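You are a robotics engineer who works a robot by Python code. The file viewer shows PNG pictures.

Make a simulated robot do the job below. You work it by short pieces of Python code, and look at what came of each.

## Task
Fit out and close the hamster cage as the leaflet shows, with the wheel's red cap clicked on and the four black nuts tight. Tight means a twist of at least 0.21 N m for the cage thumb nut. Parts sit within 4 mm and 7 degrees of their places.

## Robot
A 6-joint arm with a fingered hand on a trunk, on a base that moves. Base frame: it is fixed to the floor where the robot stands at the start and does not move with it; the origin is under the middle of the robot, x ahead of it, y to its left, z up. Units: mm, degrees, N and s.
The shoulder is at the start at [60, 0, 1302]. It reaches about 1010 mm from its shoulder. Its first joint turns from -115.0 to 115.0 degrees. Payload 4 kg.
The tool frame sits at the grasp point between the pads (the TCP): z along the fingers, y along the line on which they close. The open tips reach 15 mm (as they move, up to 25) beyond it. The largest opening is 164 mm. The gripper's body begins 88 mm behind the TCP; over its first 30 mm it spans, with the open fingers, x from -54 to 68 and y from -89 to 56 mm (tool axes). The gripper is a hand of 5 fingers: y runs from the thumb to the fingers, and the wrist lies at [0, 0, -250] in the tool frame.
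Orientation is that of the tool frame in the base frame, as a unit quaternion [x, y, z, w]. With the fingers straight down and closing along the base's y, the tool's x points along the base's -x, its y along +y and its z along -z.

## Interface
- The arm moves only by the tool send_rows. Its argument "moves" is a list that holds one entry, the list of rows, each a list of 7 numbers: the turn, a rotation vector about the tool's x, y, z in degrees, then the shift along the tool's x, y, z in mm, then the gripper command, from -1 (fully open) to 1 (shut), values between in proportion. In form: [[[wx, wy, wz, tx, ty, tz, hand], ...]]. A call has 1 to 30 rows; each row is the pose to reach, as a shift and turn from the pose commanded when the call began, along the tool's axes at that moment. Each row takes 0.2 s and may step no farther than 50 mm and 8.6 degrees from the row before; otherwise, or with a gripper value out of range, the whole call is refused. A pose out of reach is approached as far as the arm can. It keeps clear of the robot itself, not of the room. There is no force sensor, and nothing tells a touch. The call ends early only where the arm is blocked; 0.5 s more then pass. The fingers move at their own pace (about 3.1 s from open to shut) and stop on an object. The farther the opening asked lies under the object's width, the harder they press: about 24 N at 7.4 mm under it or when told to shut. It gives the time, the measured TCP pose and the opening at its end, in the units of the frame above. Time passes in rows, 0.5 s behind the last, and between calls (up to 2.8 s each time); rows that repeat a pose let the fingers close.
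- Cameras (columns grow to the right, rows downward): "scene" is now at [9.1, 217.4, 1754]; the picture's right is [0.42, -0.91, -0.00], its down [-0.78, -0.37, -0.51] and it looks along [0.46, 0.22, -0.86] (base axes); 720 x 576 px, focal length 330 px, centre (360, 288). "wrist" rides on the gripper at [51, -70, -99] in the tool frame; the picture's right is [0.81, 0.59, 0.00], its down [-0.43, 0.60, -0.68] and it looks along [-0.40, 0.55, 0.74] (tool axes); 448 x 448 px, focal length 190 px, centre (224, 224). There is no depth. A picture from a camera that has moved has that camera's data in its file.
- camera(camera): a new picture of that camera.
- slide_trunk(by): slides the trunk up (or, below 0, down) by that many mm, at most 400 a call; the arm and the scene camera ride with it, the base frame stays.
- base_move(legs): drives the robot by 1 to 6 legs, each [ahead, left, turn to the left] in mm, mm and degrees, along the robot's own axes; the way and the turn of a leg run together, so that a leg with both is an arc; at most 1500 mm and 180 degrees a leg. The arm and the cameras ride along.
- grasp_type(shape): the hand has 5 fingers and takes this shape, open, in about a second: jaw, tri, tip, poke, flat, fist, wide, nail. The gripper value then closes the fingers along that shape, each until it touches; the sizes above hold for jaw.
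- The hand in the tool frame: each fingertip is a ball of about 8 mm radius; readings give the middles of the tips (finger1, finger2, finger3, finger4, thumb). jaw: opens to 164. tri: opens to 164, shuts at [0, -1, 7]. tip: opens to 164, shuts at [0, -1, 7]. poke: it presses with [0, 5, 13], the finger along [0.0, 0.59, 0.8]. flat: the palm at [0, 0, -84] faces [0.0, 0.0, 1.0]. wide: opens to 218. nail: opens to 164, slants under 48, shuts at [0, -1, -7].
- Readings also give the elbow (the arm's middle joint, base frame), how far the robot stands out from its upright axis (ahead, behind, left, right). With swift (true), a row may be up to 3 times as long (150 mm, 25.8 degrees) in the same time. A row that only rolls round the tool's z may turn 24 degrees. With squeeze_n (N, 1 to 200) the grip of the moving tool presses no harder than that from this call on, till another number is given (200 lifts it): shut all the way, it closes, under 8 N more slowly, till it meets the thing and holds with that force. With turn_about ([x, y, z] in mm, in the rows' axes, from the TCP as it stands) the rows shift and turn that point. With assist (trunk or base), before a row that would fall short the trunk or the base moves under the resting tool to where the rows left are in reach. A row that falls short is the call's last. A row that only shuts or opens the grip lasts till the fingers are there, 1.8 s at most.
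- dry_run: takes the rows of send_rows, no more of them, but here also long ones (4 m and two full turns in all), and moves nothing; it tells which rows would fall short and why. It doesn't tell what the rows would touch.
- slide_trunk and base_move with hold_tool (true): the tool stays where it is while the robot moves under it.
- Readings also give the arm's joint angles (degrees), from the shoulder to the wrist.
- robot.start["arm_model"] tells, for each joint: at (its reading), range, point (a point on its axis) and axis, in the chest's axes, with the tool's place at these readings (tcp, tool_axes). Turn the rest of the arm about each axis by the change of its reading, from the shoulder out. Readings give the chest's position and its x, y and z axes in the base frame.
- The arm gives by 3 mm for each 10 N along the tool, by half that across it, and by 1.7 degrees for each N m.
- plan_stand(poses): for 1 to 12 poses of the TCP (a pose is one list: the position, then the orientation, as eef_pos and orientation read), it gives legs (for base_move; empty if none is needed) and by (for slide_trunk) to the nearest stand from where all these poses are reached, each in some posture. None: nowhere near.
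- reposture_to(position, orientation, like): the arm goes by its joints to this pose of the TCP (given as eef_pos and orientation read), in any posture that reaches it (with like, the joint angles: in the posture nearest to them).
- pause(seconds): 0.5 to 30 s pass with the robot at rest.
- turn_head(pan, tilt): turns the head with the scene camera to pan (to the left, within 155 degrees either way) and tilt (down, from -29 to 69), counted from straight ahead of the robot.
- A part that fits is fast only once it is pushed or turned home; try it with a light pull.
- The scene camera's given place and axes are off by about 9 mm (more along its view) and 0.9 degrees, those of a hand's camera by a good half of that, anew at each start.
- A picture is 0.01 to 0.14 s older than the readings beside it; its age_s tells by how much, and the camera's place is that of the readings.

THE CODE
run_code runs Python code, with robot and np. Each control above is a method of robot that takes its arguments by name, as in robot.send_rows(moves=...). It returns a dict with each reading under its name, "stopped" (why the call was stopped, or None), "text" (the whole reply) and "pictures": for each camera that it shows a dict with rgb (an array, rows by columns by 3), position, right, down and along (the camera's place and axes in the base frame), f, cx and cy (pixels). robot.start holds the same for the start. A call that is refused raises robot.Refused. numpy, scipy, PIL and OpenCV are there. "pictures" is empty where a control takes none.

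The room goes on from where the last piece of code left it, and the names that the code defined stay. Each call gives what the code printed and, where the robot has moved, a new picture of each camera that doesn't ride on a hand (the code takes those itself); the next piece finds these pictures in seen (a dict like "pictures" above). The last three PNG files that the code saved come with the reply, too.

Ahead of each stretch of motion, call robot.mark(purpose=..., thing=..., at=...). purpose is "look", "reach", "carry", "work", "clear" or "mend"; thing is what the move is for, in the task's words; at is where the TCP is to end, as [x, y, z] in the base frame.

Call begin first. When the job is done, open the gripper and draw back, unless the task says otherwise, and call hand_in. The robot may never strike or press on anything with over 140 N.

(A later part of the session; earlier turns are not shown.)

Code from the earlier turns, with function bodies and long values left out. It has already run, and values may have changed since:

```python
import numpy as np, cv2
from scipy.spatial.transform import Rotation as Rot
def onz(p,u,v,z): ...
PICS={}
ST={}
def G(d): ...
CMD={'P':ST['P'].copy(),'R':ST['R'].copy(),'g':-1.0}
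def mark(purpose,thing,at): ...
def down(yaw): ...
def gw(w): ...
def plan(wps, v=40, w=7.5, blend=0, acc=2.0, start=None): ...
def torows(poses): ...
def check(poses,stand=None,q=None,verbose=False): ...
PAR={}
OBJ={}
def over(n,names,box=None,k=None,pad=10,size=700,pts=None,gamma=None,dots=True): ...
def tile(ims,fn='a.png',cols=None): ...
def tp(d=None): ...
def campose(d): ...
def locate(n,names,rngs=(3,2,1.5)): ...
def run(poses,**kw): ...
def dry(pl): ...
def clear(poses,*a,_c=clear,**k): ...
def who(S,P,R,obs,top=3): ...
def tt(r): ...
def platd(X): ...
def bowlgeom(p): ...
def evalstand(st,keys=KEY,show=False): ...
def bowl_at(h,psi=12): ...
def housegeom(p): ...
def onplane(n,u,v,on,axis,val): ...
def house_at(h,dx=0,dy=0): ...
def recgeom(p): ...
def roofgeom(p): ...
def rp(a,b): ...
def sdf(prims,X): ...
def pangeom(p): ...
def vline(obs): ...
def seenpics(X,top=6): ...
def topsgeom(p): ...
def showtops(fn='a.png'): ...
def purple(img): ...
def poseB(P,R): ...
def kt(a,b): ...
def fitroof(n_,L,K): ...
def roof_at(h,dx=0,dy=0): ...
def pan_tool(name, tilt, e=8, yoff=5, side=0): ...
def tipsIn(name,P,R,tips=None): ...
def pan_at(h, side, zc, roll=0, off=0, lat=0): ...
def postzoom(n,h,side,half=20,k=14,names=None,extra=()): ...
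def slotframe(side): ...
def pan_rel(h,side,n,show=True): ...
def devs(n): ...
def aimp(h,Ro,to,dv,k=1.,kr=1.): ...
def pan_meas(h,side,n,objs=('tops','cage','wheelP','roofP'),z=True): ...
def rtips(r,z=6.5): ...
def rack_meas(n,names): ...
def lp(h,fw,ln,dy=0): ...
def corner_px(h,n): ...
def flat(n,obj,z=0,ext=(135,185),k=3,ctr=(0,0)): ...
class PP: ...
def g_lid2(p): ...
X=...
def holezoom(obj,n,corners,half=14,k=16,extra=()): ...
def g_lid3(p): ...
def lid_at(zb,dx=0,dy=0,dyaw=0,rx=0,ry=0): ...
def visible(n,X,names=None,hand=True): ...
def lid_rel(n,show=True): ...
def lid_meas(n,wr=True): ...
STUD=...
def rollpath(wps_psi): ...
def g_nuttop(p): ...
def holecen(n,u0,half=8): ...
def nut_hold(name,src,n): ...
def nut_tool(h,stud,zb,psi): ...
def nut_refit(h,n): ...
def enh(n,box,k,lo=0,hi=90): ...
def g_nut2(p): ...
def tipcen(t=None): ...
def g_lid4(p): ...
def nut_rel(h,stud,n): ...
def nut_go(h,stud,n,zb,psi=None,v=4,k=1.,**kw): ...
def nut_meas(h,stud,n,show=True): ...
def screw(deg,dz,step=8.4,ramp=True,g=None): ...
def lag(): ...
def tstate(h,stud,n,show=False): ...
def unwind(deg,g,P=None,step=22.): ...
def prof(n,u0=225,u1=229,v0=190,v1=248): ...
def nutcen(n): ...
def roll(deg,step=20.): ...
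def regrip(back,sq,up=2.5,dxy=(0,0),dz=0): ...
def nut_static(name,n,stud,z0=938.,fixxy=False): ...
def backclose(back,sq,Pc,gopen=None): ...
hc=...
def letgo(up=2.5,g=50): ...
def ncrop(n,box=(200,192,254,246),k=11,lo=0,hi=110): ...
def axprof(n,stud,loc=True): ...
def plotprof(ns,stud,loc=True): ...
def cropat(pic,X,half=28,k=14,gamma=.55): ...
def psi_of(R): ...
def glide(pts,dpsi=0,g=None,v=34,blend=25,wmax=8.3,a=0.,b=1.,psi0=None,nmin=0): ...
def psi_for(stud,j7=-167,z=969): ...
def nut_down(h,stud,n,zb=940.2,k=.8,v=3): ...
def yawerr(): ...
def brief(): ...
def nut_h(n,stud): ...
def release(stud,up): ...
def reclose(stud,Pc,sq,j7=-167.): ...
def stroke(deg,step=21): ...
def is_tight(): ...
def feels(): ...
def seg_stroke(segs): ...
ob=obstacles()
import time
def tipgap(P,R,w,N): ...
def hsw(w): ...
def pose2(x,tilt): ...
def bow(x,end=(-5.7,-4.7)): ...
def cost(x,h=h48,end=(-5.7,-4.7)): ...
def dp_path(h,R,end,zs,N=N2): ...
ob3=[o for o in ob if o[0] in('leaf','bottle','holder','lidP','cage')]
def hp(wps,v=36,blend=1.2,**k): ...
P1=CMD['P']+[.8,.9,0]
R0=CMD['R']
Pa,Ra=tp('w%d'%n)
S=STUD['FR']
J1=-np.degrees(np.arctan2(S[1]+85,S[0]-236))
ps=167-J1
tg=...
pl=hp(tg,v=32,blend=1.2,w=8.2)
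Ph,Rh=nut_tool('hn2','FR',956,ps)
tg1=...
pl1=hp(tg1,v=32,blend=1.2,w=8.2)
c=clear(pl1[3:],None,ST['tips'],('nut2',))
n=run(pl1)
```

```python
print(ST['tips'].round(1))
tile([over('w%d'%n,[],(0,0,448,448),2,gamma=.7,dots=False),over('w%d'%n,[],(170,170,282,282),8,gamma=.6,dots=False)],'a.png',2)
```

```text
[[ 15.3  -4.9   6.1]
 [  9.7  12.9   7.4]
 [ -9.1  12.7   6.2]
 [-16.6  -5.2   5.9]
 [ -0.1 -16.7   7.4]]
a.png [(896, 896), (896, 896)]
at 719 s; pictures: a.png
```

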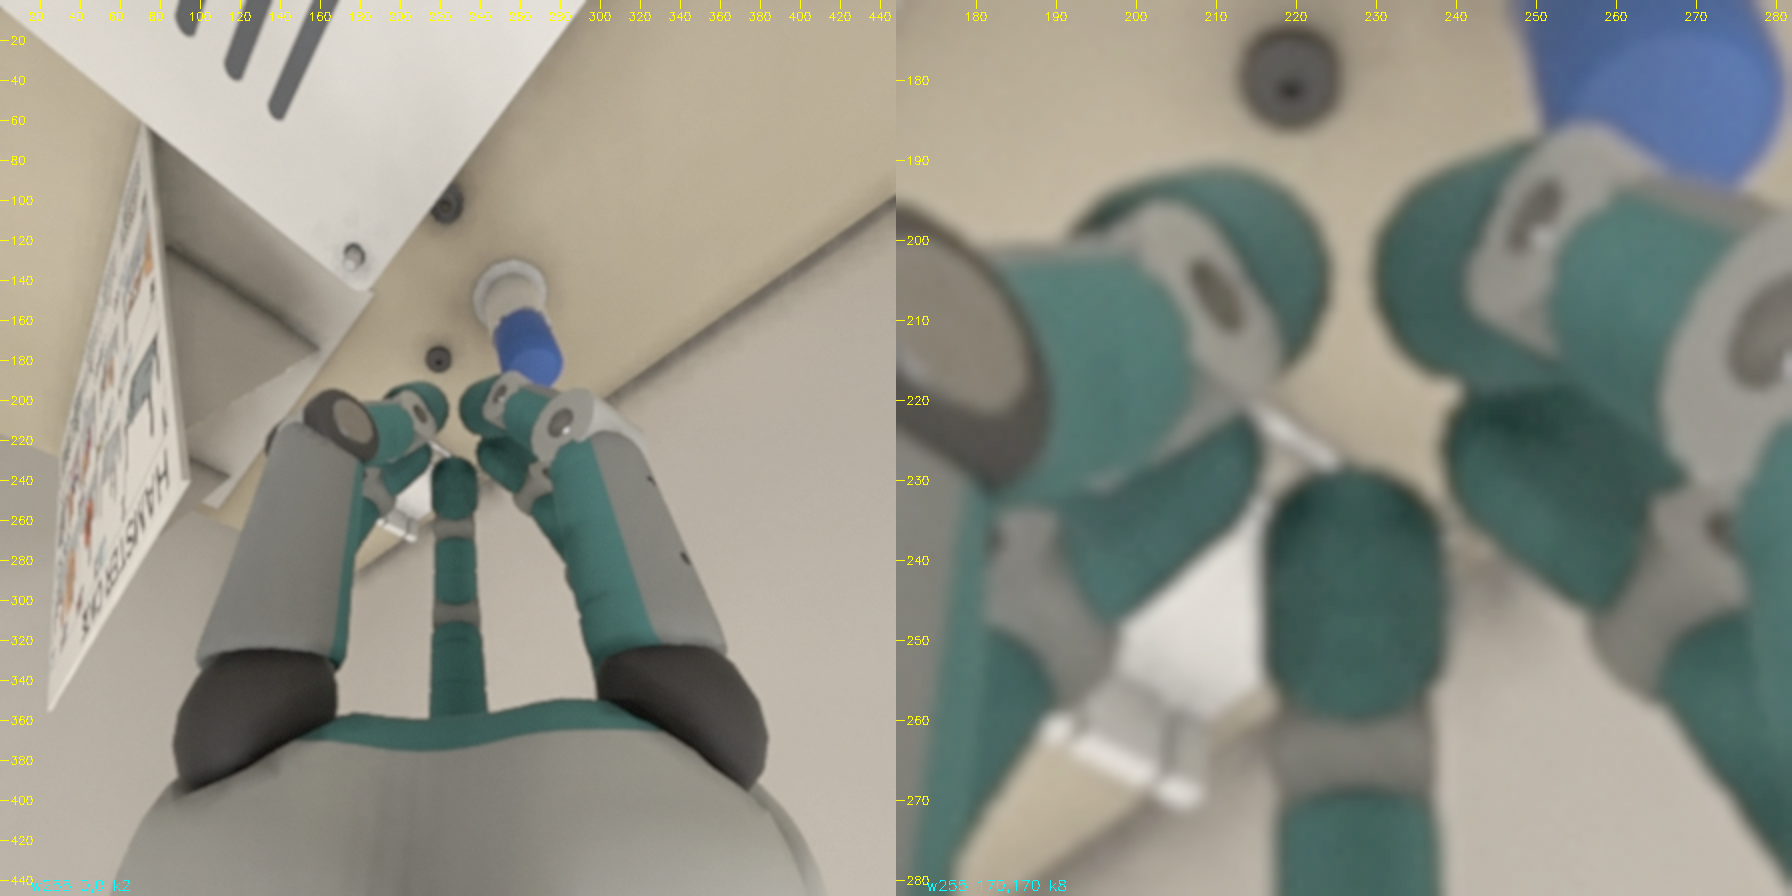

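```python
locate(n,['lidP','holder','nut3'],rngs=(3,2,1.5))
print([repr(p[2]) for p in pl1]);print([r[6] for r in torows(pl1)][:8])
print(onz(n,223,102,750),onz(n,219.5,180.5,754.2))
tile([over('w%d'%n,['holder','bottle','nut3'],(190,70,300,200),7,gamma=.7,dots=True),over('w%d'%n,[],(205,84,241,120),25,gamma=.55,dots=False)],'a.png',2)
```

```text
w255 dp [ 0.8 -1.  -0.6 -0.1  0.1 -0.1] sd [0.1 0.2 0.2] {'lidP': (135, 0.2), 'holder': (65, 0.34), 'nut3': (14, 0.32)} tool [ 815.5 -240.8 1000.8]
['0.7804878048780488', '0.7804878048780488', '0.7804878048780488', '0.7804878048780488', '0.7804878048780488', '0.7804878048780488', '0.7804878048780488', '0.7804878048780488', '0.7804878048780488', '0.7804878048780488', '0.7804878048780488', '0.7804878048780488', '0.7804878048780488', '0.7804878048780488', '0.7804878048780488', '0.7804878048780488', '0.7804878048780488', '0.7804878048780488', '0.7804878048780488', '0.7804878048780488']
[0.7804878048780488, 0.7804878048780488, 0.7804878048780488, 0.7804878048780488, 0.7804878048780488, 0.7804878048780488, 0.7804878048780488, 0.7804878048780488]
Traceback (most recent call last):
  File "code402", line 3, in <module>
    print(onz(n,223,102,750),onz(n,219.5,180.5,754.2))
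          ~~~^^^^^^^^^^^^^^^
  File "code2", line 8, in onz
    o,d=ray(p,u,v); return o+d*(z-o[2])/d[2]
        ~~~^^^^^^^
  File "code16", line 9, in ray
    d=G(d);o,R=campose(d);f,cx,cy=intr(d);x=R@np.array([(u-cx)/f,(v-cy)/f,1]);return o,x/np.linalg.norm(x)
               ~~~~~~~^^^
TypeError: 'int' object is not subscriptable
at 719 s; pictures: none, as the robot has not moved
```

```python
print(onz('w%d'%n,223,102,750),onz('w%d'%n,219.5,180.5,754.2))
tile([over('w%d'%n,['holder','bottle','nut3'],(190,70,300,200),7,gamma=.7,dots=True),over('w%d'%n,[],(205,84,241,120),25,gamma=.55,dots=False)],'a.png',2)
```

```text
[ 788.4 -216.2  750. ] [ 876.4 -321.3  754.2]
a.png [(770, 910), (900, 900)]
at 719 s; pictures: a.png
```

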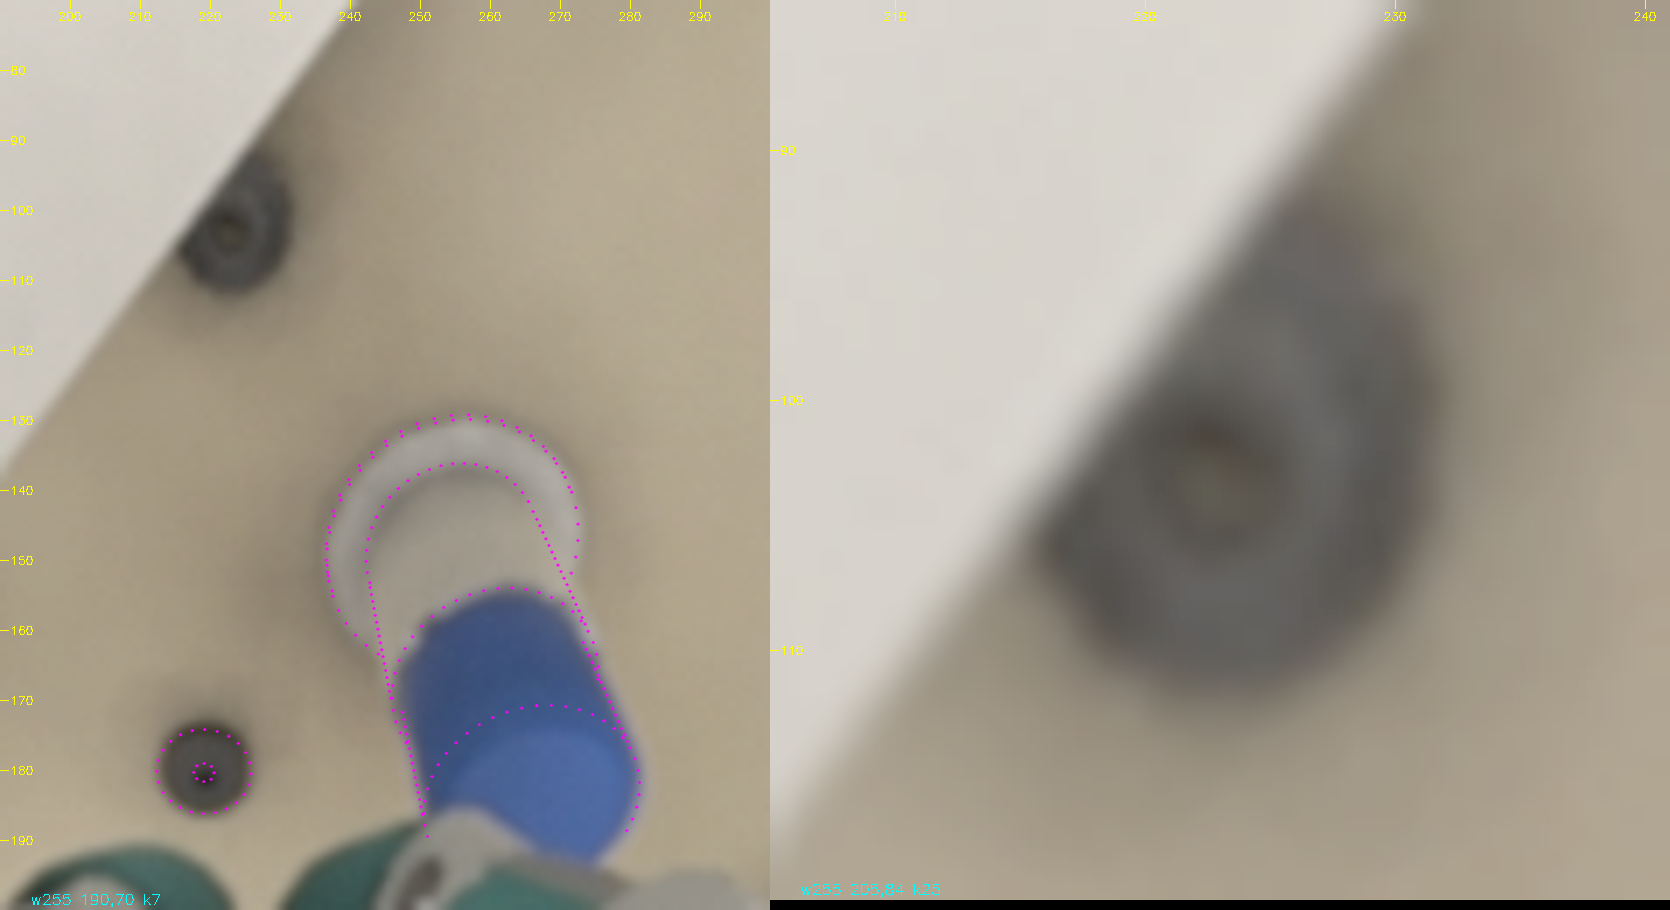

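```python
for i in (185,186,187,189,190,191,192,193,225,226,227,253,254):
    p=PICS['w%d'%i];t=p['tips'];print(i,'tool z %.1f'%p['Peef'][2],'r',np.hypot(t[:,0],t[:,1]).round(1),'z',t[:,2].round(1))
last=None
for i in range(0,256):
    p=PICS.get('w%d'%i)
    if p is None or p.get('tips') is None: continue
    t=np.array(p['tips']);r=np.hypot(t[:,0],t[:,1])
    if r.max()>100 and r.max()-r.min()>15: print(i,t.round(0).tolist())
print(robot.start['arm_model'])
print({k:round(float(v),1) for k,v in PAR.items() if k.startswith(('table','rack','wall'))})
```

```text
185 tool z 756.3 r [28.7 28.8 28.2 28.3 28.6] z [6.4 6.4 6.  6.  6.2]
186 tool z 755.4 r [19.1 18.  18.4 20.  21.7] z [3.3 3.7 3.1 4.4 4. ]
187 tool z 970.0 r [15.  13.7 15.6 14.8 15.3] z [5.6 5.5 6.  6.1 6.1]
189 tool z 754.9 r [26.1 26.3 25.7 26.6 27.2] z [5.8 5.8 5.5 6.4 5.7]
190 tool z 754.8 r [20.2 21.2 20.5 19.6 21.2] z [5.3 3.2 4.  5.  5.2]
191 tool z 762.9 r [20.2 20.7 20.5 20.5 21.2] z [5.3 3.1 4.  3.4 5.2]
192 tool z 783.3 r [20.6 20.7 19.6 21.3 21.2] z [4.4 3.1 4.  4.4 5.2]
193 tool z 969.6 r [19.8 21.1 20.6 19.6 21.2] z [5.  4.3 5.1 3.6 5.2]
225 tool z 755.9 r [28.  28.5 27.  28.6 28.2] z [6.4 7.4 7.2 6.6 6. ]
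226 tool z 753.1 r [21.7 19.7 19.3 20.2 22.1] z [4.1 4.  3.9 3.8 5. ]
227 tool z 970.1 r [21.7 19.7 18.6 20.7 22.1] z [4.1 4.  3.7 4.4 5. ]
253 tool z 754.1 r [21.7 20.5 21.7 20.5 21.9] z [4.  4.2 4.4 4.  5.1]
254 tool z 754.5 r [20.4 20.1 20.5 20.1 21.5] z [4.9 5.4 4.8 4.7 5.4]
87 [[111.0, -36.0, -8.0], [53.0, 72.0, 6.0], [-54.0, 73.0, 7.0], [-109.0, -36.0, -7.0], [-1.0, -90.0, 6.0]]
88 [[113.0, -37.0, -10.0], [26.0, 35.0, 6.0], [-26.0, 37.0, 6.0], [-113.0, -36.0, -11.0], [-0.0, -44.0, 7.0]]
89 [[113.0, -37.0, -10.0], [24.0, 33.0, 8.0], [-24.0, 33.0, 7.0], [-113.0, -37.0, -11.0], [0.0, -41.0, 6.0]]
90 [[89.0, -29.0, 5.0], [15.0, 24.0, 5.0], [-15.0, 22.0, 5.0], [-99.0, -32.0, -0.0], [0.0, -28.0, 6.0]]
94 [[111.0, -36.0, -8.0], [26.0, 36.0, 7.0], [-25.0, 35.0, 7.0], [-110.0, -36.0, -8.0], [0.0, -42.0, 6.0]]
95 [[111.0, -36.0, -8.0], [26.0, 36.0, 7.0], [-25.0, 35.0, 7.0], [-110.0, -36.0, -8.0], [0.0, -42.0, 6.0]]
96 [[111.0, -36.0, -8.0], [25.0, 35.0, 7.0], [-25.0, 35.0, 7.0], [-110.0, -36.0, -8.0], [0.0, -42.0, 6.0]]
{'at': [19.93, 22.81, 0.0, 120.02, 0.0, 37.16, -109.93], 'range': [[-112.0, 112.0], [-18.0, 155.0], [0.0, 0.0], [2.0, 147.0], [-164.0, 164.0], [-81.0, 81.0], [-172.0, 172.0]], 'point': [[58.5, -0.4, -99.6], [58.4, -0.4, 0.4], [96.9, -14.4, 98.0], [220.4, -59.3, 310.6], [323.1, -96.5, 231.2], [479.5, -153.1, 12.3], [479.6, -153.1, -57.7]], 'axis': [[0.0012, 0.0003, -1.0], [0.3409, 0.9401, 0.0007], [0.0, 0.0, 0.0], [0.3409, 0.9401, 0.0007], [0.5689, -0.2057, -0.7962], [0.3409, 0.9401, 0.0007], [0.0014, 0.0002, -1.0]], 'slides': [False, False, False, False, False, False, False], 'tcp': [479.9, -153.0, -237.7], 'tool_axes': [[-1.0, 0.0, -0.0014], [0.0, 1.0, 0.0002], [0.0014, 0.0002, -1.0]]}
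{'table.x': 481.0, 'table.y': 0.0, 'table.z': 740.1, 'table.rx': 0.0, 'table.ry': 0.0, 'table.rz': 0.8, 'table.y0': -774.9, 'table.y1': 579.3, 'table.d': 575.0, 'table.t': 28.2, 'rackB.x': 955.0, 'rackB.y': -486.0, 'rackB.z': 739.4, 'rackB.rx': 0.0, 'rackB.ry': 0.0, 'rackB.rz': 0.0, 'wall.x': 1054.6, 'wall.y': 0.0, 'wall.z': 739.4, 'wall.rx': 0.0, 'wall.ry': 0.0, 'wall.rz': 0.8, 'rack.x': 965.0, 'rack.y': -492.0, 'rack.z': 739.4, 'rack.rx': 0.0, 'rack.ry': 0.0, 'rack.rz': 1.0}
at 719 s; pictures: none, as the robot has not moved
```

```python
def nutsim(path,ring,mut,muf,T,dt=2.5e-4,y0=None,rec=None):
    """N nuts, flat face down at origin; path(t)->(N,3) ring centre (ball-centre height); ring (N,5,3); mass 1, mm"""
    N=len(mut);a=np.arange(16)*np.pi/8+.1;zc=5.7
    pts=np.vstack([np.c_[r*np.cos(a),r*np.sin(a),np.full(16,z-zc)] for r,z in((13.8,0),(13.8,10),(8,14))])
    Ii=1/np.array([58.,58.,88.]);k=450.**2;c=2*450*.6
    x=np.zeros((N,3));x[:,2]=zc
    if y0 is not None:x[:,1]=y0
    v=np.zeros((N,3));w=np.zeros((N,3));R=np.tile(np.eye(3),(N,1,1))
    sT=np.zeros((N,48,2));sB=np.zeros((N,5,3));pp=path(0);out=[]
    for it in range(int(T/dt)):
        t=it*dt;p=path(t);vb=(p-pp)/dt;pp=p
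        r=np.einsum('nij,pj->npi',R,pts);pen=-(x[:,None,2]+r[...,2]);on=pen>0
        vp=v[:,None]+np.cross(w[:,None],r);nn=np.maximum(on.sum(1),1)[:,None]**-.7
        fn=np.maximum(0,(k*pen-c*vp[...,2])*nn)*on
        sT=(sT+vp[...,:2]*dt)*on[...,None];ft=-(k*sT+.5*c*vp[...,:2])*nn[...,None];m=np.linalg.norm(ft,axis=2)+1e-9;sc=np.minimum(1,mut[:,None]*fn/m)
        ft*=sc[...,None];sT*=sc[...,None]
        f=np.concatenate([ft,fn[...,None]],2);F=f.sum(1);Tq=np.cross(r,f).sum(1)
        b=p[:,None]+ring-x[:,None];bl=np.einsum('nji,npj->npi',R,b);rho=np.hypot(bl[...,0],bl[...,1])+1e-9
        best=None
        for rr,z0,z1 in((13.8,0,10),(8,10,14)):
            s=np.minimum(1,rr/rho);q=np.stack([bl[...,0]*s,bl[...,1]*s,np.clip(bl[...,2],z0-zc,z1-zc)],2);d=np.linalg.norm(bl-q,axis=2)
            if best is None: best,bd=q,d
            else: best=np.where((d<bd)[...,None],q,best);bd=np.minimum(d,bd)
        q=np.einsum('nij,npj->npi',R,best);nv=(q-b)/(bd[...,None]+1e-9);pen=8-bd;on=pen>0
        vr=v[:,None]+np.cross(w[:,None],q)-vb[:,None];vn=(vr*nv).sum(2);vt=vr-vn[...,None]*nv
        fn=np.maximum(0,.5*(k*pen-c*vn))*on;sB=(sB+vt*dt)*on[...,None];sB-=(sB*nv).sum(2)[...,None]*nv
        ft=-.5*(k*sB+.5*c*vt);m=np.linalg.norm(ft,axis=2)+1e-9;sc=np.minimum(1,muf[:,None]*fn/m);ft*=sc[...,None];sB*=sc[...,None]
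        f=ft+fn[...,None]*nv;F+=f.sum(1);Tq+=np.cross(q,f).sum(1);F[:,2]-=9810
        v+=F*dt;wl=np.einsum('nji,nj->ni',R,w);Tl=np.einsum('nji,nj->ni',R,Tq)
        wl+=dt*Ii*(Tl-np.cross(wl,wl/Ii));w=np.einsum('nij,nj->ni',R,wl)*(1-2*dt);x+=v*dt
        R=Rot.from_rotvec(w*dt).as_matrix()@R
        if rec and it%int(rec/dt)==0: out.append(np.c_[x,np.degrees(np.arccos(np.clip(R[:,2,2],-1,1)))])
    return x,np.degrees(np.arccos(np.clip(R[:,2,2],-1,1))),np.array(out)
def mkring(r,kind):
    a=np.radians(np.array([144,216,72,288,0.]) if kind=='V' else np.array([180,108,252,36,324.]));return np.c_[r*np.cos(a),r*np.sin(a),np.zeros(5)]
def mkpath(cases,sp=40.):
    x0=np.array([c['x0'] for c in cases]);be=np.radians([c['beta'] for c in cases]);H=np.array([c['H'] for c in cases]);z0=np.array([c.get('z0',8.7) for c in cases]);L=H/np.sin(be);Lf=np.array([c.get('Lf',30) for c in cases])
    def path(t):
        s=t*sp;s1=np.clip(s,0,4);s2=np.clip(s-4,0,L);s3=np.clip(s-4-L,0,Lf)
        return np.c_[x0+s1+s2*np.cos(be)+s3,0*x0,z0+s2*np.sin(be)]
    return path
def x0for(r,kind): return (r*np.cos(np.radians(36))-np.sqrt(21.8**2-(r*np.sin(np.radians(36)))**2) if kind=='V' else r-21.8)-1
cases=[dict(kind=kd,r=r,beta=be,H=H,mut=mt,x0=x0for(r,kd)) for kd,r in(('V',25),('V',29),('1',36)) for be in(25,40,55) for H in(16,22) for mt in(.3,.5,.8)]
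t0=time.time()
x,ang,out=nutsim(mkpath(cases),np.array([mkring(c['r'],c['kind']) for c in cases]),np.array([c['mut'] for c in cases]),np.full(len(cases),1.2),2.3,y0=.7,rec=.05)
print(time.time()-t0)
for i in range(0,len(cases),3): c=cases[i];print(c['kind'],c['r'],c['beta'],c['H'],'| final',ang[i:i+3].round(0),'max',out[:,i:i+3,3].max(0).round(0),'x',x[i:i+3,0].round(0),'y',x[i:i+3,1].round(0))
```

```text
33.310566663742065
V 25 25 16 | final [  0.   0. 135.] max [  0.   1. 135.] x [15. 15. 50.] y [-0.  0. -0.]
V 25 25 22 | final [ 0.  0. 90.] max [ 0.  1. 96.] x [15. 15. 49.] y [-0.  0. -2.]
V 25 40 16 | final [  0.   0. 125.] max [  0.   1. 125.] x [ 8.  8. 36.] y [-0.  0.  0.]
V 25 40 22 | final [0. 0. 0.] max [ 0.  1. 50.] x [8. 8. 9.] y [-0.  0. -5.]
V 25 55 16 | final [  0.   0. 103.] max [  0.   2. 103.] x [ 5.  5. 26.] y [-0.  0. -0.]
V 25 55 22 | final [0. 0. 0.] max [ 0.  2. 30.] x [5. 5. 3.] y [-0.  0. -2.]
V 29 25 16 | final [  0.   0. 145.] max [  0.   1. 145.] x [14. 14. 50.] y [-0. -0. -0.]
V 29 25 22 | final [ 0.  0. 90.] max [  0.   1. 100.] x [14. 14. 38.] y [-0. -0. -3.]
V 29 40 16 | final [  0.   0. 126.] max [  0.   1. 126.] x [ 8.  7. 36.] y [ 0. -0. -0.]
V 29 40 22 | final [0. 0. 0.] max [ 0.  1. 49.] x [8. 7. 7.] y [ 0. -0. -3.]
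V 29 55 16 | final [0. 0. 0.] max [ 0.  1. 29.] x [5. 5. 3.] y [ 0.  0. -1.]
V 29 55 22 | final [0. 0. 0.] max [ 0.  1. 29.] x [5. 5. 3.] y [ 0.  0. -1.]
1 36 25 16 | final [ 0.  0. 40.] max [ 0.  1. 40.] x [19. 19. 63.] y [1. 1. 4.]
1 36 25 22 | final [  0.   0. 180.] max [  0.   1. 180.] x [19. 19. 75.] y [1. 1. 1.]
1 36 40 16 | final [ 0.  0. 40.] max [ 0.  1. 40.] x [ 9.  9. 48.] y [1. 1. 2.]
1 36 40 22 | final [  0.   0. 180.] max [  0.   1. 180.] x [ 9.  9. 58.] y [ 1.  1. -3.]
1 36 55 16 | final [ 0.  0. 33.] max [ 0.  2. 34.] x [ 6.  6. 40.] y [1. 1. 2.]
1 36 55 22 | final [0. 0. 0.] max [ 0.  2. 34.] x [6. 6. 5.] y [1. 1. 1.]
at 719 s; pictures: none, as the robot has not moved
```

```python
best=[]
for i in range(100,256):
    k='w%d'%i
    if k not in PICS: continue
    o,Rc=campose(G(k));X=np.array([900,-492,745.]);d=X-o;z=Rc.T@d
    if z[2]>0 and abs(z[0]/z[2])<1 and -1.1<z[1]/z[2]<.3: best.append((round(np.linalg.norm(d)),i))
print(sorted(best)[:20])
print([g for g in [o for o in ob if o[0]=='rack'][0][3]][:12] if len([o for o in ob if o[0]=='rack'][0])>3 else [o for o in ob if o[0]=='rack'][0])
```

```text
[(258, 147), (260, 155), (267, 156), (268, 157), (269, 148), (271, 137), (281, 138), (289, 146), (289, 167), (292, 154), (300, 136), (303, 158), (314, 139), (418, 250), (504, 255), (576, 150), (584, 104), (593, 172), (595, 171), (596, 149)]
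[('sbox', (-80, -62, 0), (80, -50, 48)), ('sbox', (-80, 50, 0), (80, 62, 48))]
at 719 s; pictures: none, as the robot has not moved
```

```python
tile([over('w%d'%i,[],(0,0,448,448),2,gamma=.9,dots=False) for i in (167,158,168,139)],'a.png',2)
for i in (167,158,168,139): print(i,tp('w%d'%i)[0].round(0),psi_of(tp('w%d'%i)[1]))
```

```text
a.png [(896, 896), (896, 896), (896, 896), (896, 896)]
167 [1014. -488.  941.] 0.8
158 [ 974. -487.  942.] 0.8
168 [ 745.  -73. 1113.] 1.6
139 [ 900. -490.  943.] 0.7000000000000001
at 719 s; pictures: a.png
```

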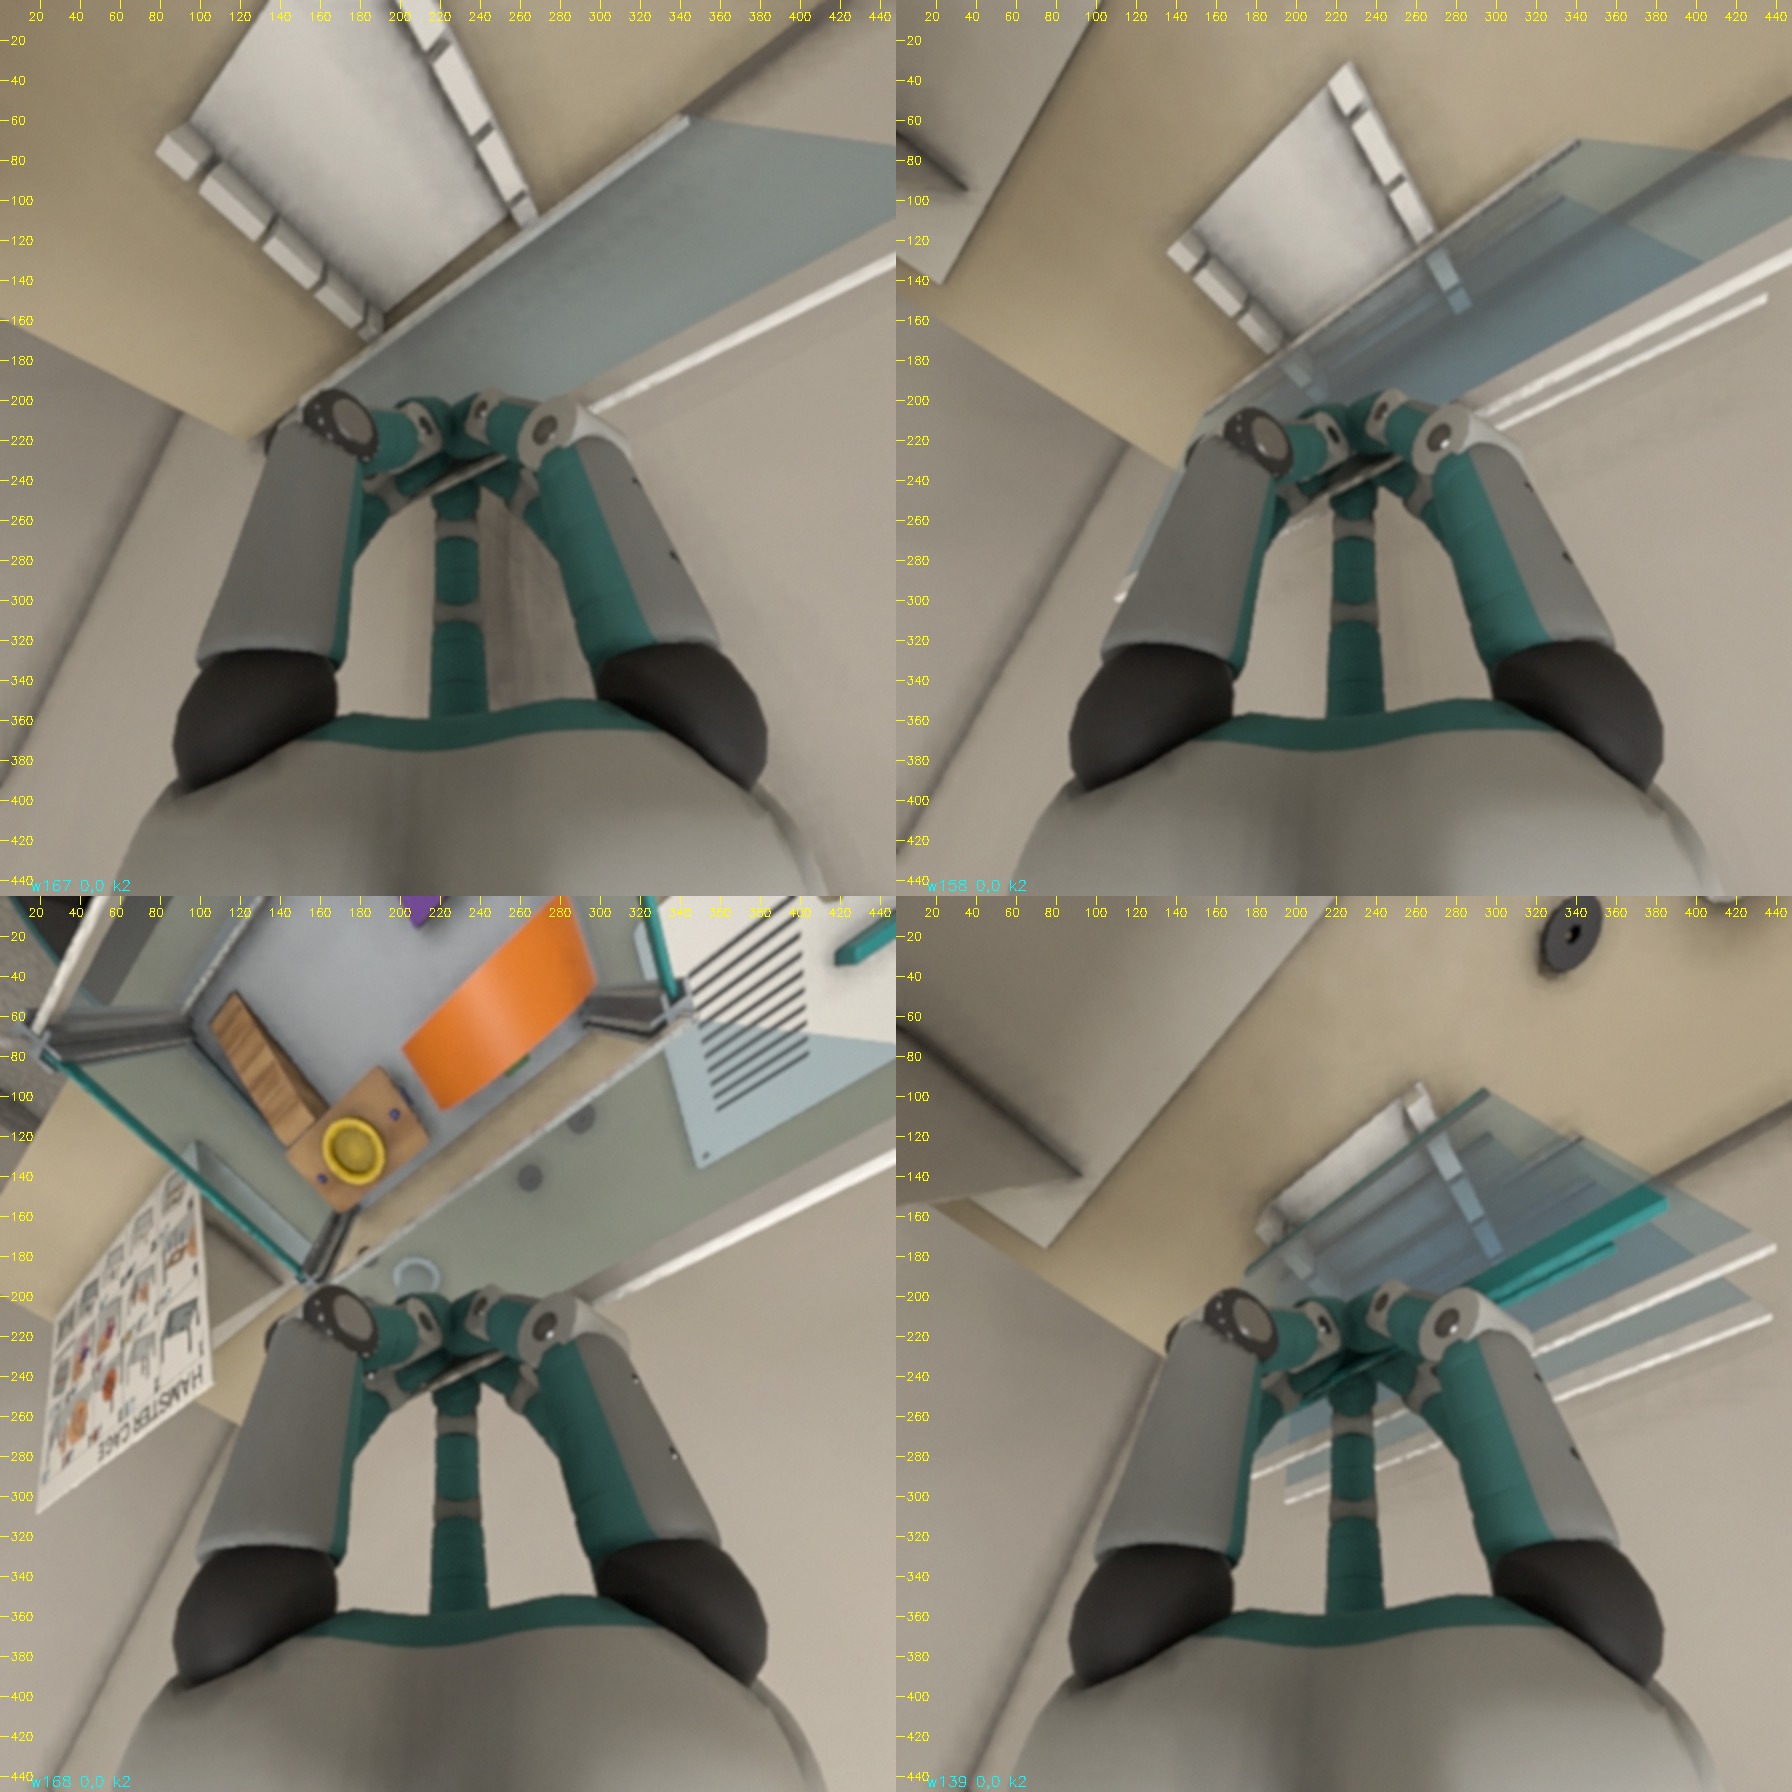

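```python
NF=np.array([788.4,-216.2]);PAR['nut2.x'],PAR['nut2.y']=NF
print(OBJ['nut2'].pics,OBJ['nut3'].pics,OBJ['hn2'].pics)
pl=glide([(872,-312,985),(875.7,-321.6,900),(875.7,-321.6,790)],95,gw(44),v=30,blend=2.5,a=0,b=.62)
print(np.array([np.r_[p[0],psi_of(p[1])] for p in pl]).round(0).tolist())
check(pl);ok=dry(pl);c=clear(pl,None,rtips(30),('nut3',))
print(who(hsw(44),np.array([875.7,-321.6,755]),down(85),ob3,4))
tile([over('w255',['leaf','holder','nut3'],(0,0,448,448),2,gamma=.8)],'a.png')
```

```text
[0, 253] [0, 999] [254, 999]
[[817.0, -243.0, 999.0, 354.0], [824.0, -251.0, 998.0, 2.0], [833.0, -263.0, 995.0, 10.0], [843.0, -275.0, 993.0, 18.0], [852.0, -286.0, 990.0, 26.0], [859.0, -296.0, 984.0, 34.0], [865.0, -304.0, 977.0, 42.0], [869.0, -310.0, 967.0, 49.0], [872.0, -314.0, 956.0, 57.0], [874.0, -317.0, 942.0, 65.0], [874.0, -318.0, 927.0, 73.0], [875.0, -320.0, 911.0, 81.0], [875.0, -321.0, 896.0, 85.0], [876.0, -321.0, 881.0, 85.0], [876.0, -322.0, 866.0, 85.0], [876.0, -322.0, 850.0, 85.0], [876.0, -322.0, 835.0, 85.0], [876.0, -322.0, 820.0, 85.0], [876.0, -322.0, 805.0, 85.0], [876.0, -322.0, 794.0, 85.0], [876.0, -322.0, 790.0, 85.0]]
21 rows; max err 0.0 qmin [  15.    42.9   52.9   -0.1   48.4 -105.2] qmax [20.2 78.8 87.5 -0.  55.9 -9.1] max step 8.728795867122443 end [  20.2   78.8   52.9   -0.1   48.4 -105.2]
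dry: ['every row is in reach']
clear: bottle/palm 16.3@20, holder/k3 21.9@20, holder/k2 22.2@20, holder/f3 22.7@20, bottle/k3 22.9@16.5, holder/f2 22.9@20, bottle/k2 23.2@20, bottle/f3 23.9@16.5, bottle/f2 24.2@20
[(('bottle', 5), 13.3), (('holder', 12), 21.0), (('holder', 11), 21.2), (('holder', 2), 22.0)]
a.png [(896, 896)]
at 719 s; pictures: scene, a.png
```

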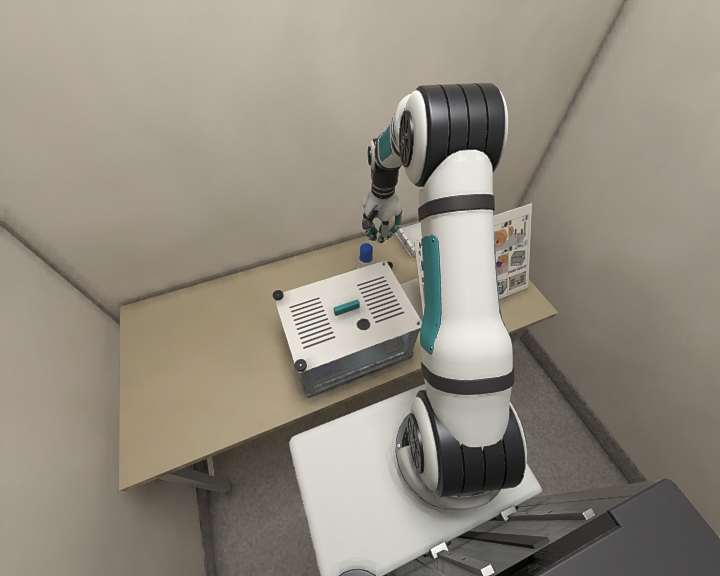

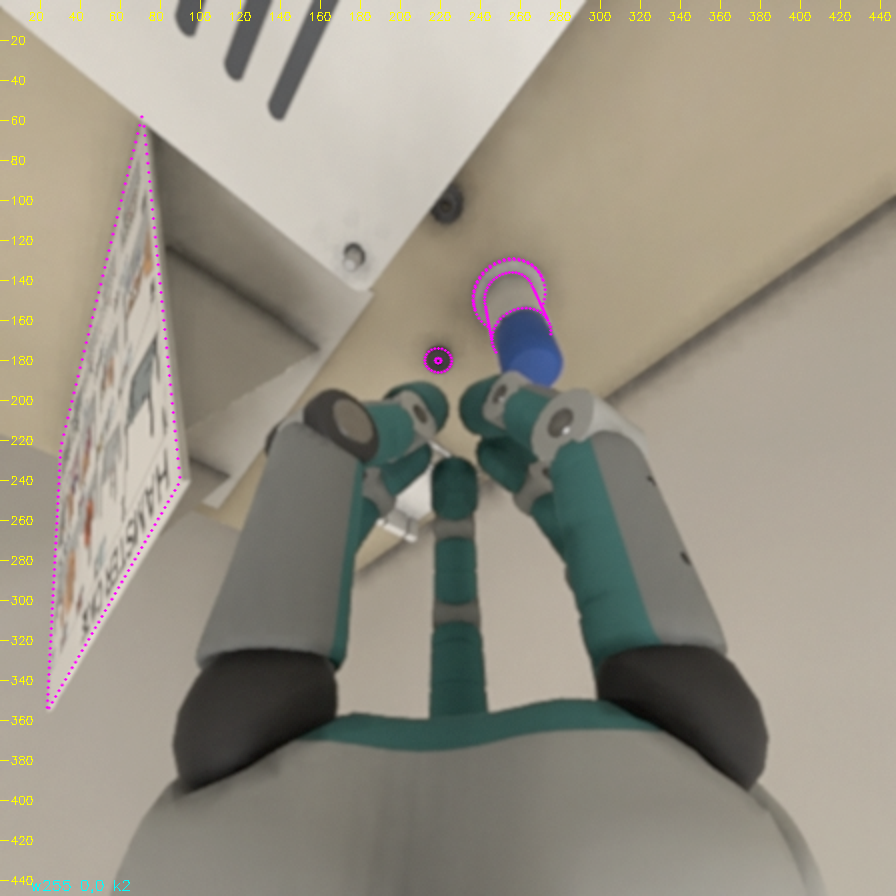

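```python
mark('reach','fourth black nut',[875.7,-321.6,755]);n=run(pl)
locate(n,['holder','cage','nut3'],rngs=(3,2,1.5))
tile([over('w%d'%n,['nut3','holder','cage'],(0,0,448,448),3,gamma=.7)],'a.png')
```

```text
pic 256 t 723.3 stopped None P [ 877.1 -321.4  791.6] err [1.4 0.2 1.6] rot err [-0.   0.1 -0.2] w 44.3 q [  20.    78.2    0.    53.6    0.    48.1 -105.1] chest [ 178.5  -85.6 1248.4]
w256 dp [-1.7 -0.3 -0.6 -0.  -0.   0.1] sd [0.1 0.2 0.3] {'holder': (45, 0.24), 'cage': (84, 0.53), 'nut3': (10, 0.28)} tool [ 875.4 -321.8  791. ]
a.png [(1344, 1344)]
at 723 s; pictures: scene, a.png
```

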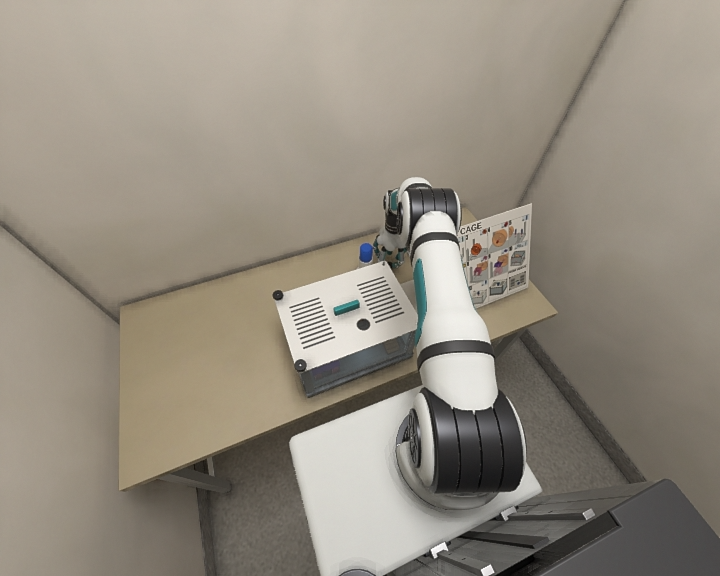

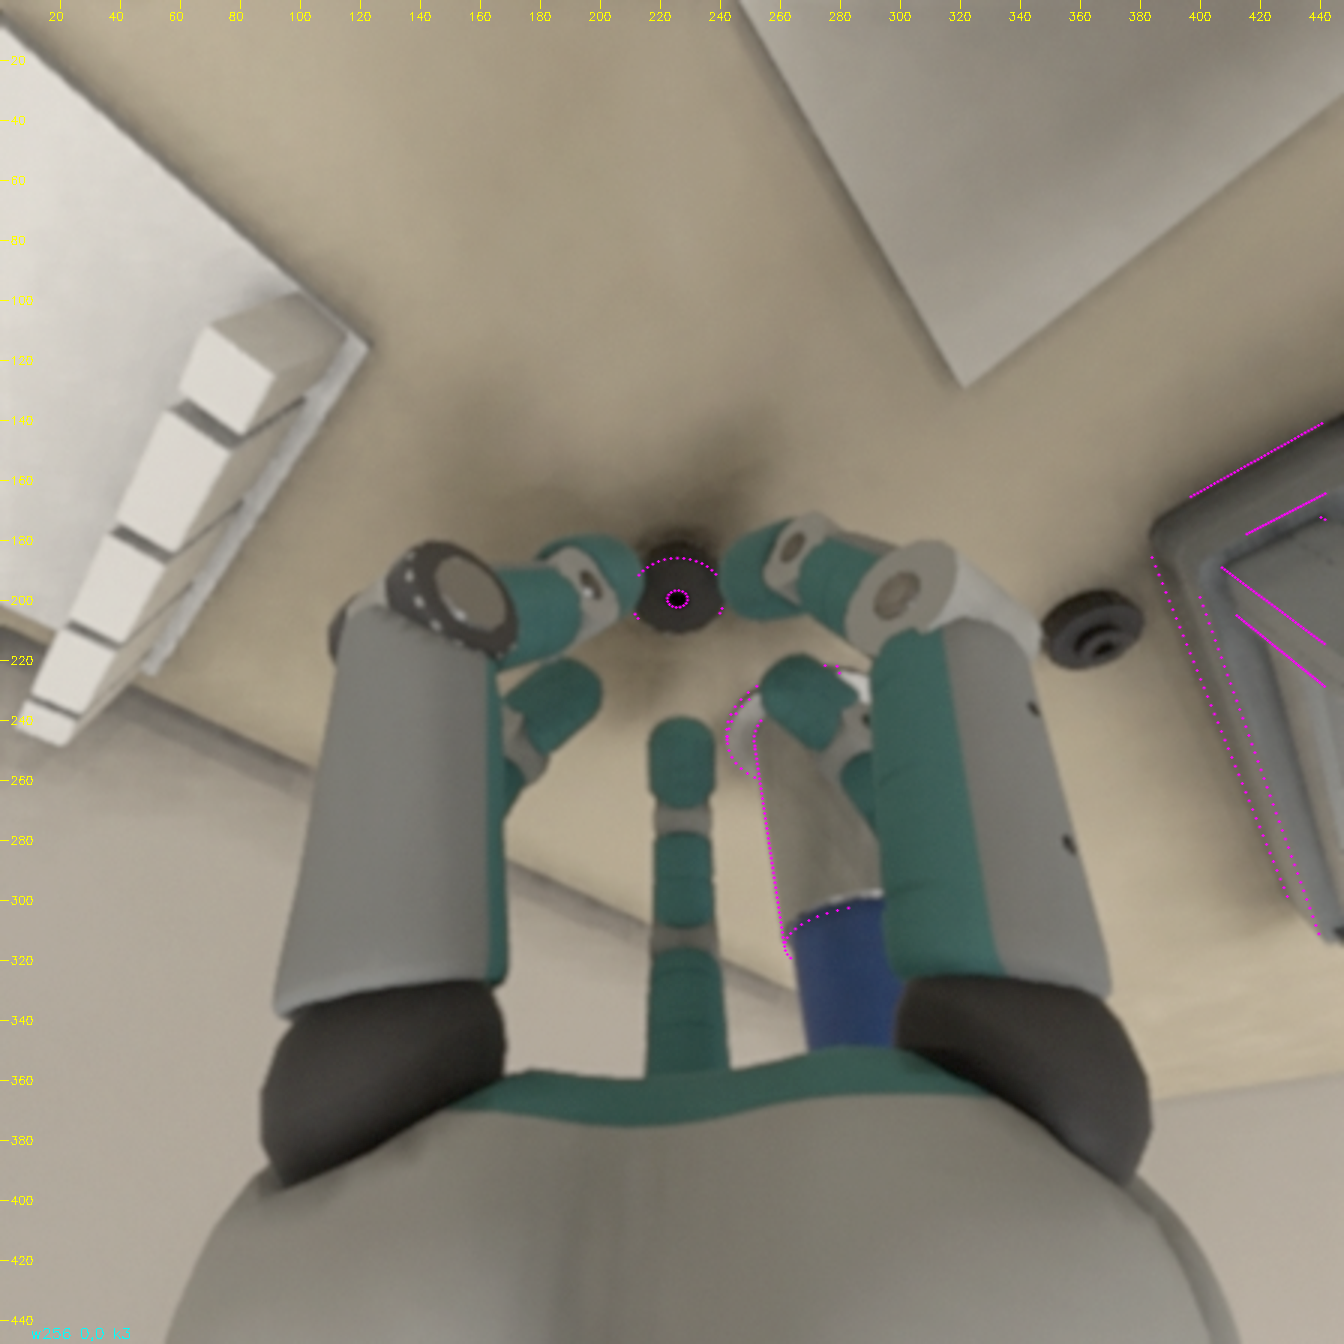

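```python
Pg=np.array([875.9,-321.4,754.4])
pl=plan([(Pg+[0,0,8],None,gw(41)),(Pg,None,gw(40),.5)],v=12,acc=1.5)
n=run(pl);print(tipcen(),ST['tips'][:,2]);locate(n,['holder','cage','nut3'],rngs=(3,2,1.5))
Pa,Ra=tp('w%d'%n);dz=np.clip(754.2-Pa[2],-1.8,.5)
P1=CMD['P']+[0,0,dz-(.01 if dz==0 else 0)];R0=CMD['R']
n=run([(P1,R0,gw(35)),(P1,R0,gw(27)),(P1,R0,gw(18))],squeeze_n=5);print(tipcen(),ST['tips'].round(1))
locate(n,['holder','cage'],rngs=(3,2,1.5))
nut_hold('hn3','nut3',n);nut_refit('hn3',n)
tile([over('w%d'%n,['hn3'],(160,160,290,290),7,gamma=.6)],'a.png')
```

```text
pic 257 t 724.7 stopped None P [ 876.9 -320.9  755.9] err [1.  0.5 1.5] rot err [ 0.   0.1 -0.1] w 40.0 q [  19.9   83.5    0.    48.6    0.    47.8 -105.1] chest [ 178.3  -85.5 1248.4]
(array([-0. , -0.3]), np.float64(28.586513273159866)) [6.9 7.5 7.8 7.2 6.6]
w257 dp [ 0.1  0.8 -0.4 -0.  -0.   0. ] sd [0.2 0.2 0.2] {'holder': (42, 0.12), 'cage': (33, 0.18), 'nut3': (8, 0.75)} tool [ 877.  -320.   755.5]
pic 258 t 725.8 stopped None P [ 876.3 -320.6  753.4] err [0.4 0.8 0.3] rot err [ 0.   0.2 -0.1] w 36.6 q [  19.9   83.7    0.    48.6    0.    47.6 -105.1] chest [ 178.4  -85.6 1248.3]
(array([ 0.5, -1.2]), np.float64(20.62748362956212)) [[ 20.6  -5.8   3.4]
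 [ 11.8  15.8   3.8]
 [-11.6  15.8   4.4]
 [-19.3  -6.2   3.9]
 [  0.  -22.    4. ]]
w258 dp [-0.7  0.6 -0.9 -0.  -0.1  0. ] sd [0.2 0.2 0.2] {'holder': (39, 0.2), 'cage': (31, 0.57)} tool [ 875.6 -319.9  752.5]
hn3 {'x': '0.57+-0.24', 'y': '-1.02+-0.26', 'z': '12.43+-0.25', 'h': np.float64(14.07), 'r': np.float64(13.82)}
hn3     {'w258': (23, 0.43)}
hn3 world origin [ 874.9 -320.9  740.1] axis [-0. -0.  1.] tilt from vertical 0.0 | in tool [ 0.6 -1.  12.4] axis [ 0. -0. -1.] tilt 0.1
tips circle [ 0.5 -1.2] 20.62748362956212
hole px [226.2 228.5] in tool [np.float64(0.42), np.float64(-1.17), np.float64(12.43)]
a.png [(910, 910)]
at 726 s; pictures: scene, a.png
```

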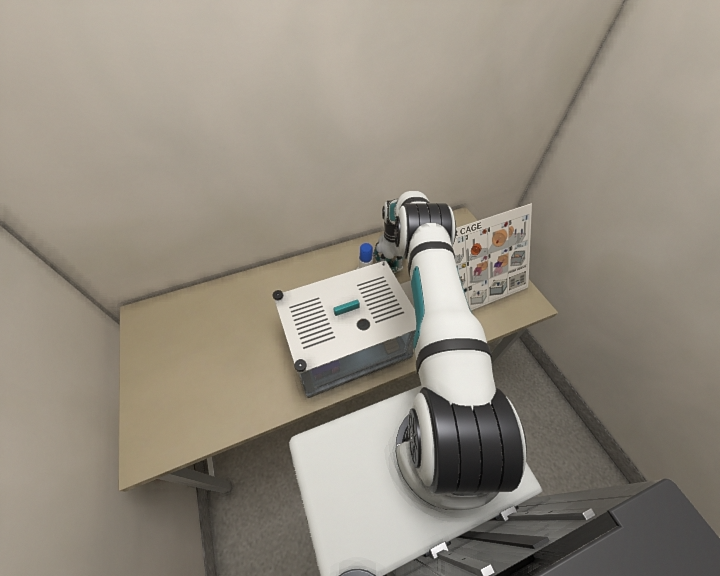

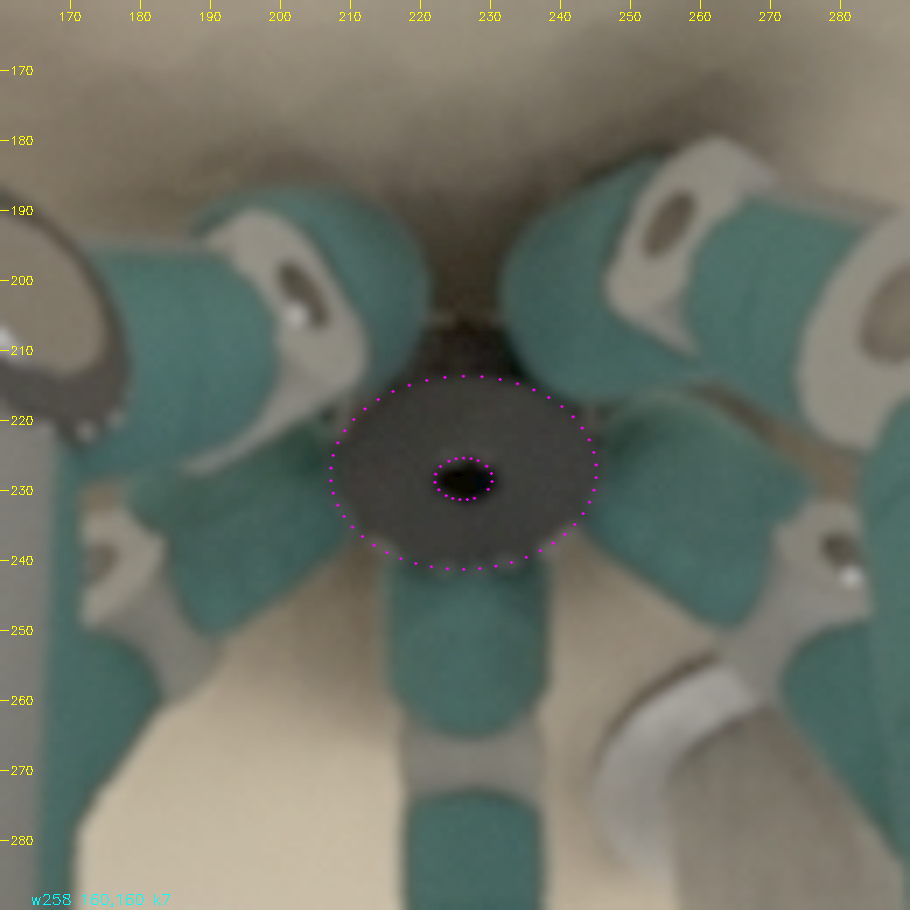

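```python
S=STUD['FR'];ps=140.8
Ph,Rh=nut_tool('hn3','FR',956,ps)
mark('carry','fourth black nut',Ph)
t0=ST['tips'].copy();P0=CMD['P'].copy()
pl=[(P0+[0,0,z],CMD['R'],CMD['g']) for z in (2,6,12,20,28,36,42,45)]
n=run(pl);print(tipcen(),(ST['tips']-t0).round(1));nut_refit('hn3',n)
P0=CMD['P'].copy()
pl=glide([(P0[0],P0[1],930),(835,-262,985),(750,-222,982),(Ph[0]+25,Ph[1]+2,980),tuple(Ph)+(.5,)],ps-85,None,v=21,blend=2.5,a=.35,b=.95)
print(len(pl),np.array([np.r_[p[0],psi_of(p[1])] for p in pl]).round(0).tolist())
check(pl);c=clear(pl,None,ST['tips'],('nut3',))
```

```text
pic 259 t 727.7 stopped None P [ 875.4 -320.4  798.3] err [-0.5  1.   0.2] rot err [-0.   0.1 -0.1] w 35.7 q [  19.9   76.9    0.    54.9    0.    48.  -105.1] chest [ 178.4  -85.6 1248.4]
(array([ 0.5, -1.4]), np.float64(20.69776925728273)) [[ 0.   0.   0. ]
 [ 0.   0.   0. ]
 [ 0.   0.   0. ]
 [ 0.   0.   0. ]
 [-0.6 -0.3  0.3]]
hole px [226.4 228.2] in tool [np.float64(0.7), np.float64(-1.3), np.float64(12.44)]
29 [[876.0, -321.0, 803.0, 85.0], [876.0, -321.0, 819.0, 85.0], [876.0, -321.0, 839.0, 85.0], [876.0, -321.0, 860.0, 85.0], [876.0, -321.0, 881.0, 85.0], [874.0, -319.0, 900.0, 85.0], [871.0, -314.0, 918.0, 85.0], [866.0, -307.0, 935.0, 85.0], [859.0, -297.0, 950.0, 85.0], [850.0, -286.0, 962.0, 85.0], [838.0, -274.0, 971.0, 87.0], [825.0, -262.0, 977.0, 90.0], [809.0, -252.0, 981.0, 93.0], [792.0, -242.0, 983.0, 96.0], [773.0, -235.0, 983.0, 100.0], [754.0, -230.0, 982.0, 103.0], [734.0, -226.0, 982.0, 106.0], [714.0, -225.0, 982.0, 110.0], [693.0, -225.0, 981.0, 113.0], [673.0, -225.0, 981.0, 116.0], [652.0, -226.0, 981.0, 120.0], [631.0, -227.0, 981.0, 123.0], [611.0, -228.0, 980.0, 126.0], [592.0, -229.0, 979.0, 129.0], [575.0, -230.0, 978.0, 133.0], [559.0, -231.0, 976.0, 136.0], [546.0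, -232.0, 973.0, 139.0], [539.0, -232.0, 970.0, 141.0], [537.0, -232.0, 968.0, 141.0]]
29 rows; max err 0.0 qmin [  15.4   16.9   54.7   -0.1   23.1 -166.7] qmax [  25.9   76.8  140.    -0.    52.7 -103. ] max step 4.5537243713839075 end [  25.9   16.9  140.    -0.1   23.1 -166.7]
clear: tops/f2 15.9@25.5, tops/f4 18.2@28, tops/f3 18.3@28, tops/th 18.6@28, tops/f1 18.8@27.5, lidP/f3 19.1@28, lidP/th 19.3@28, lidP/f4 19.6@28, lidP/f1 21.3@28, lidP/f2 21.6@28, bottle/palm 24.4@0, bottle/k2 24.6@1.5, bottle/k3 24.6@1.5
at 728 s; pictures: scene
```

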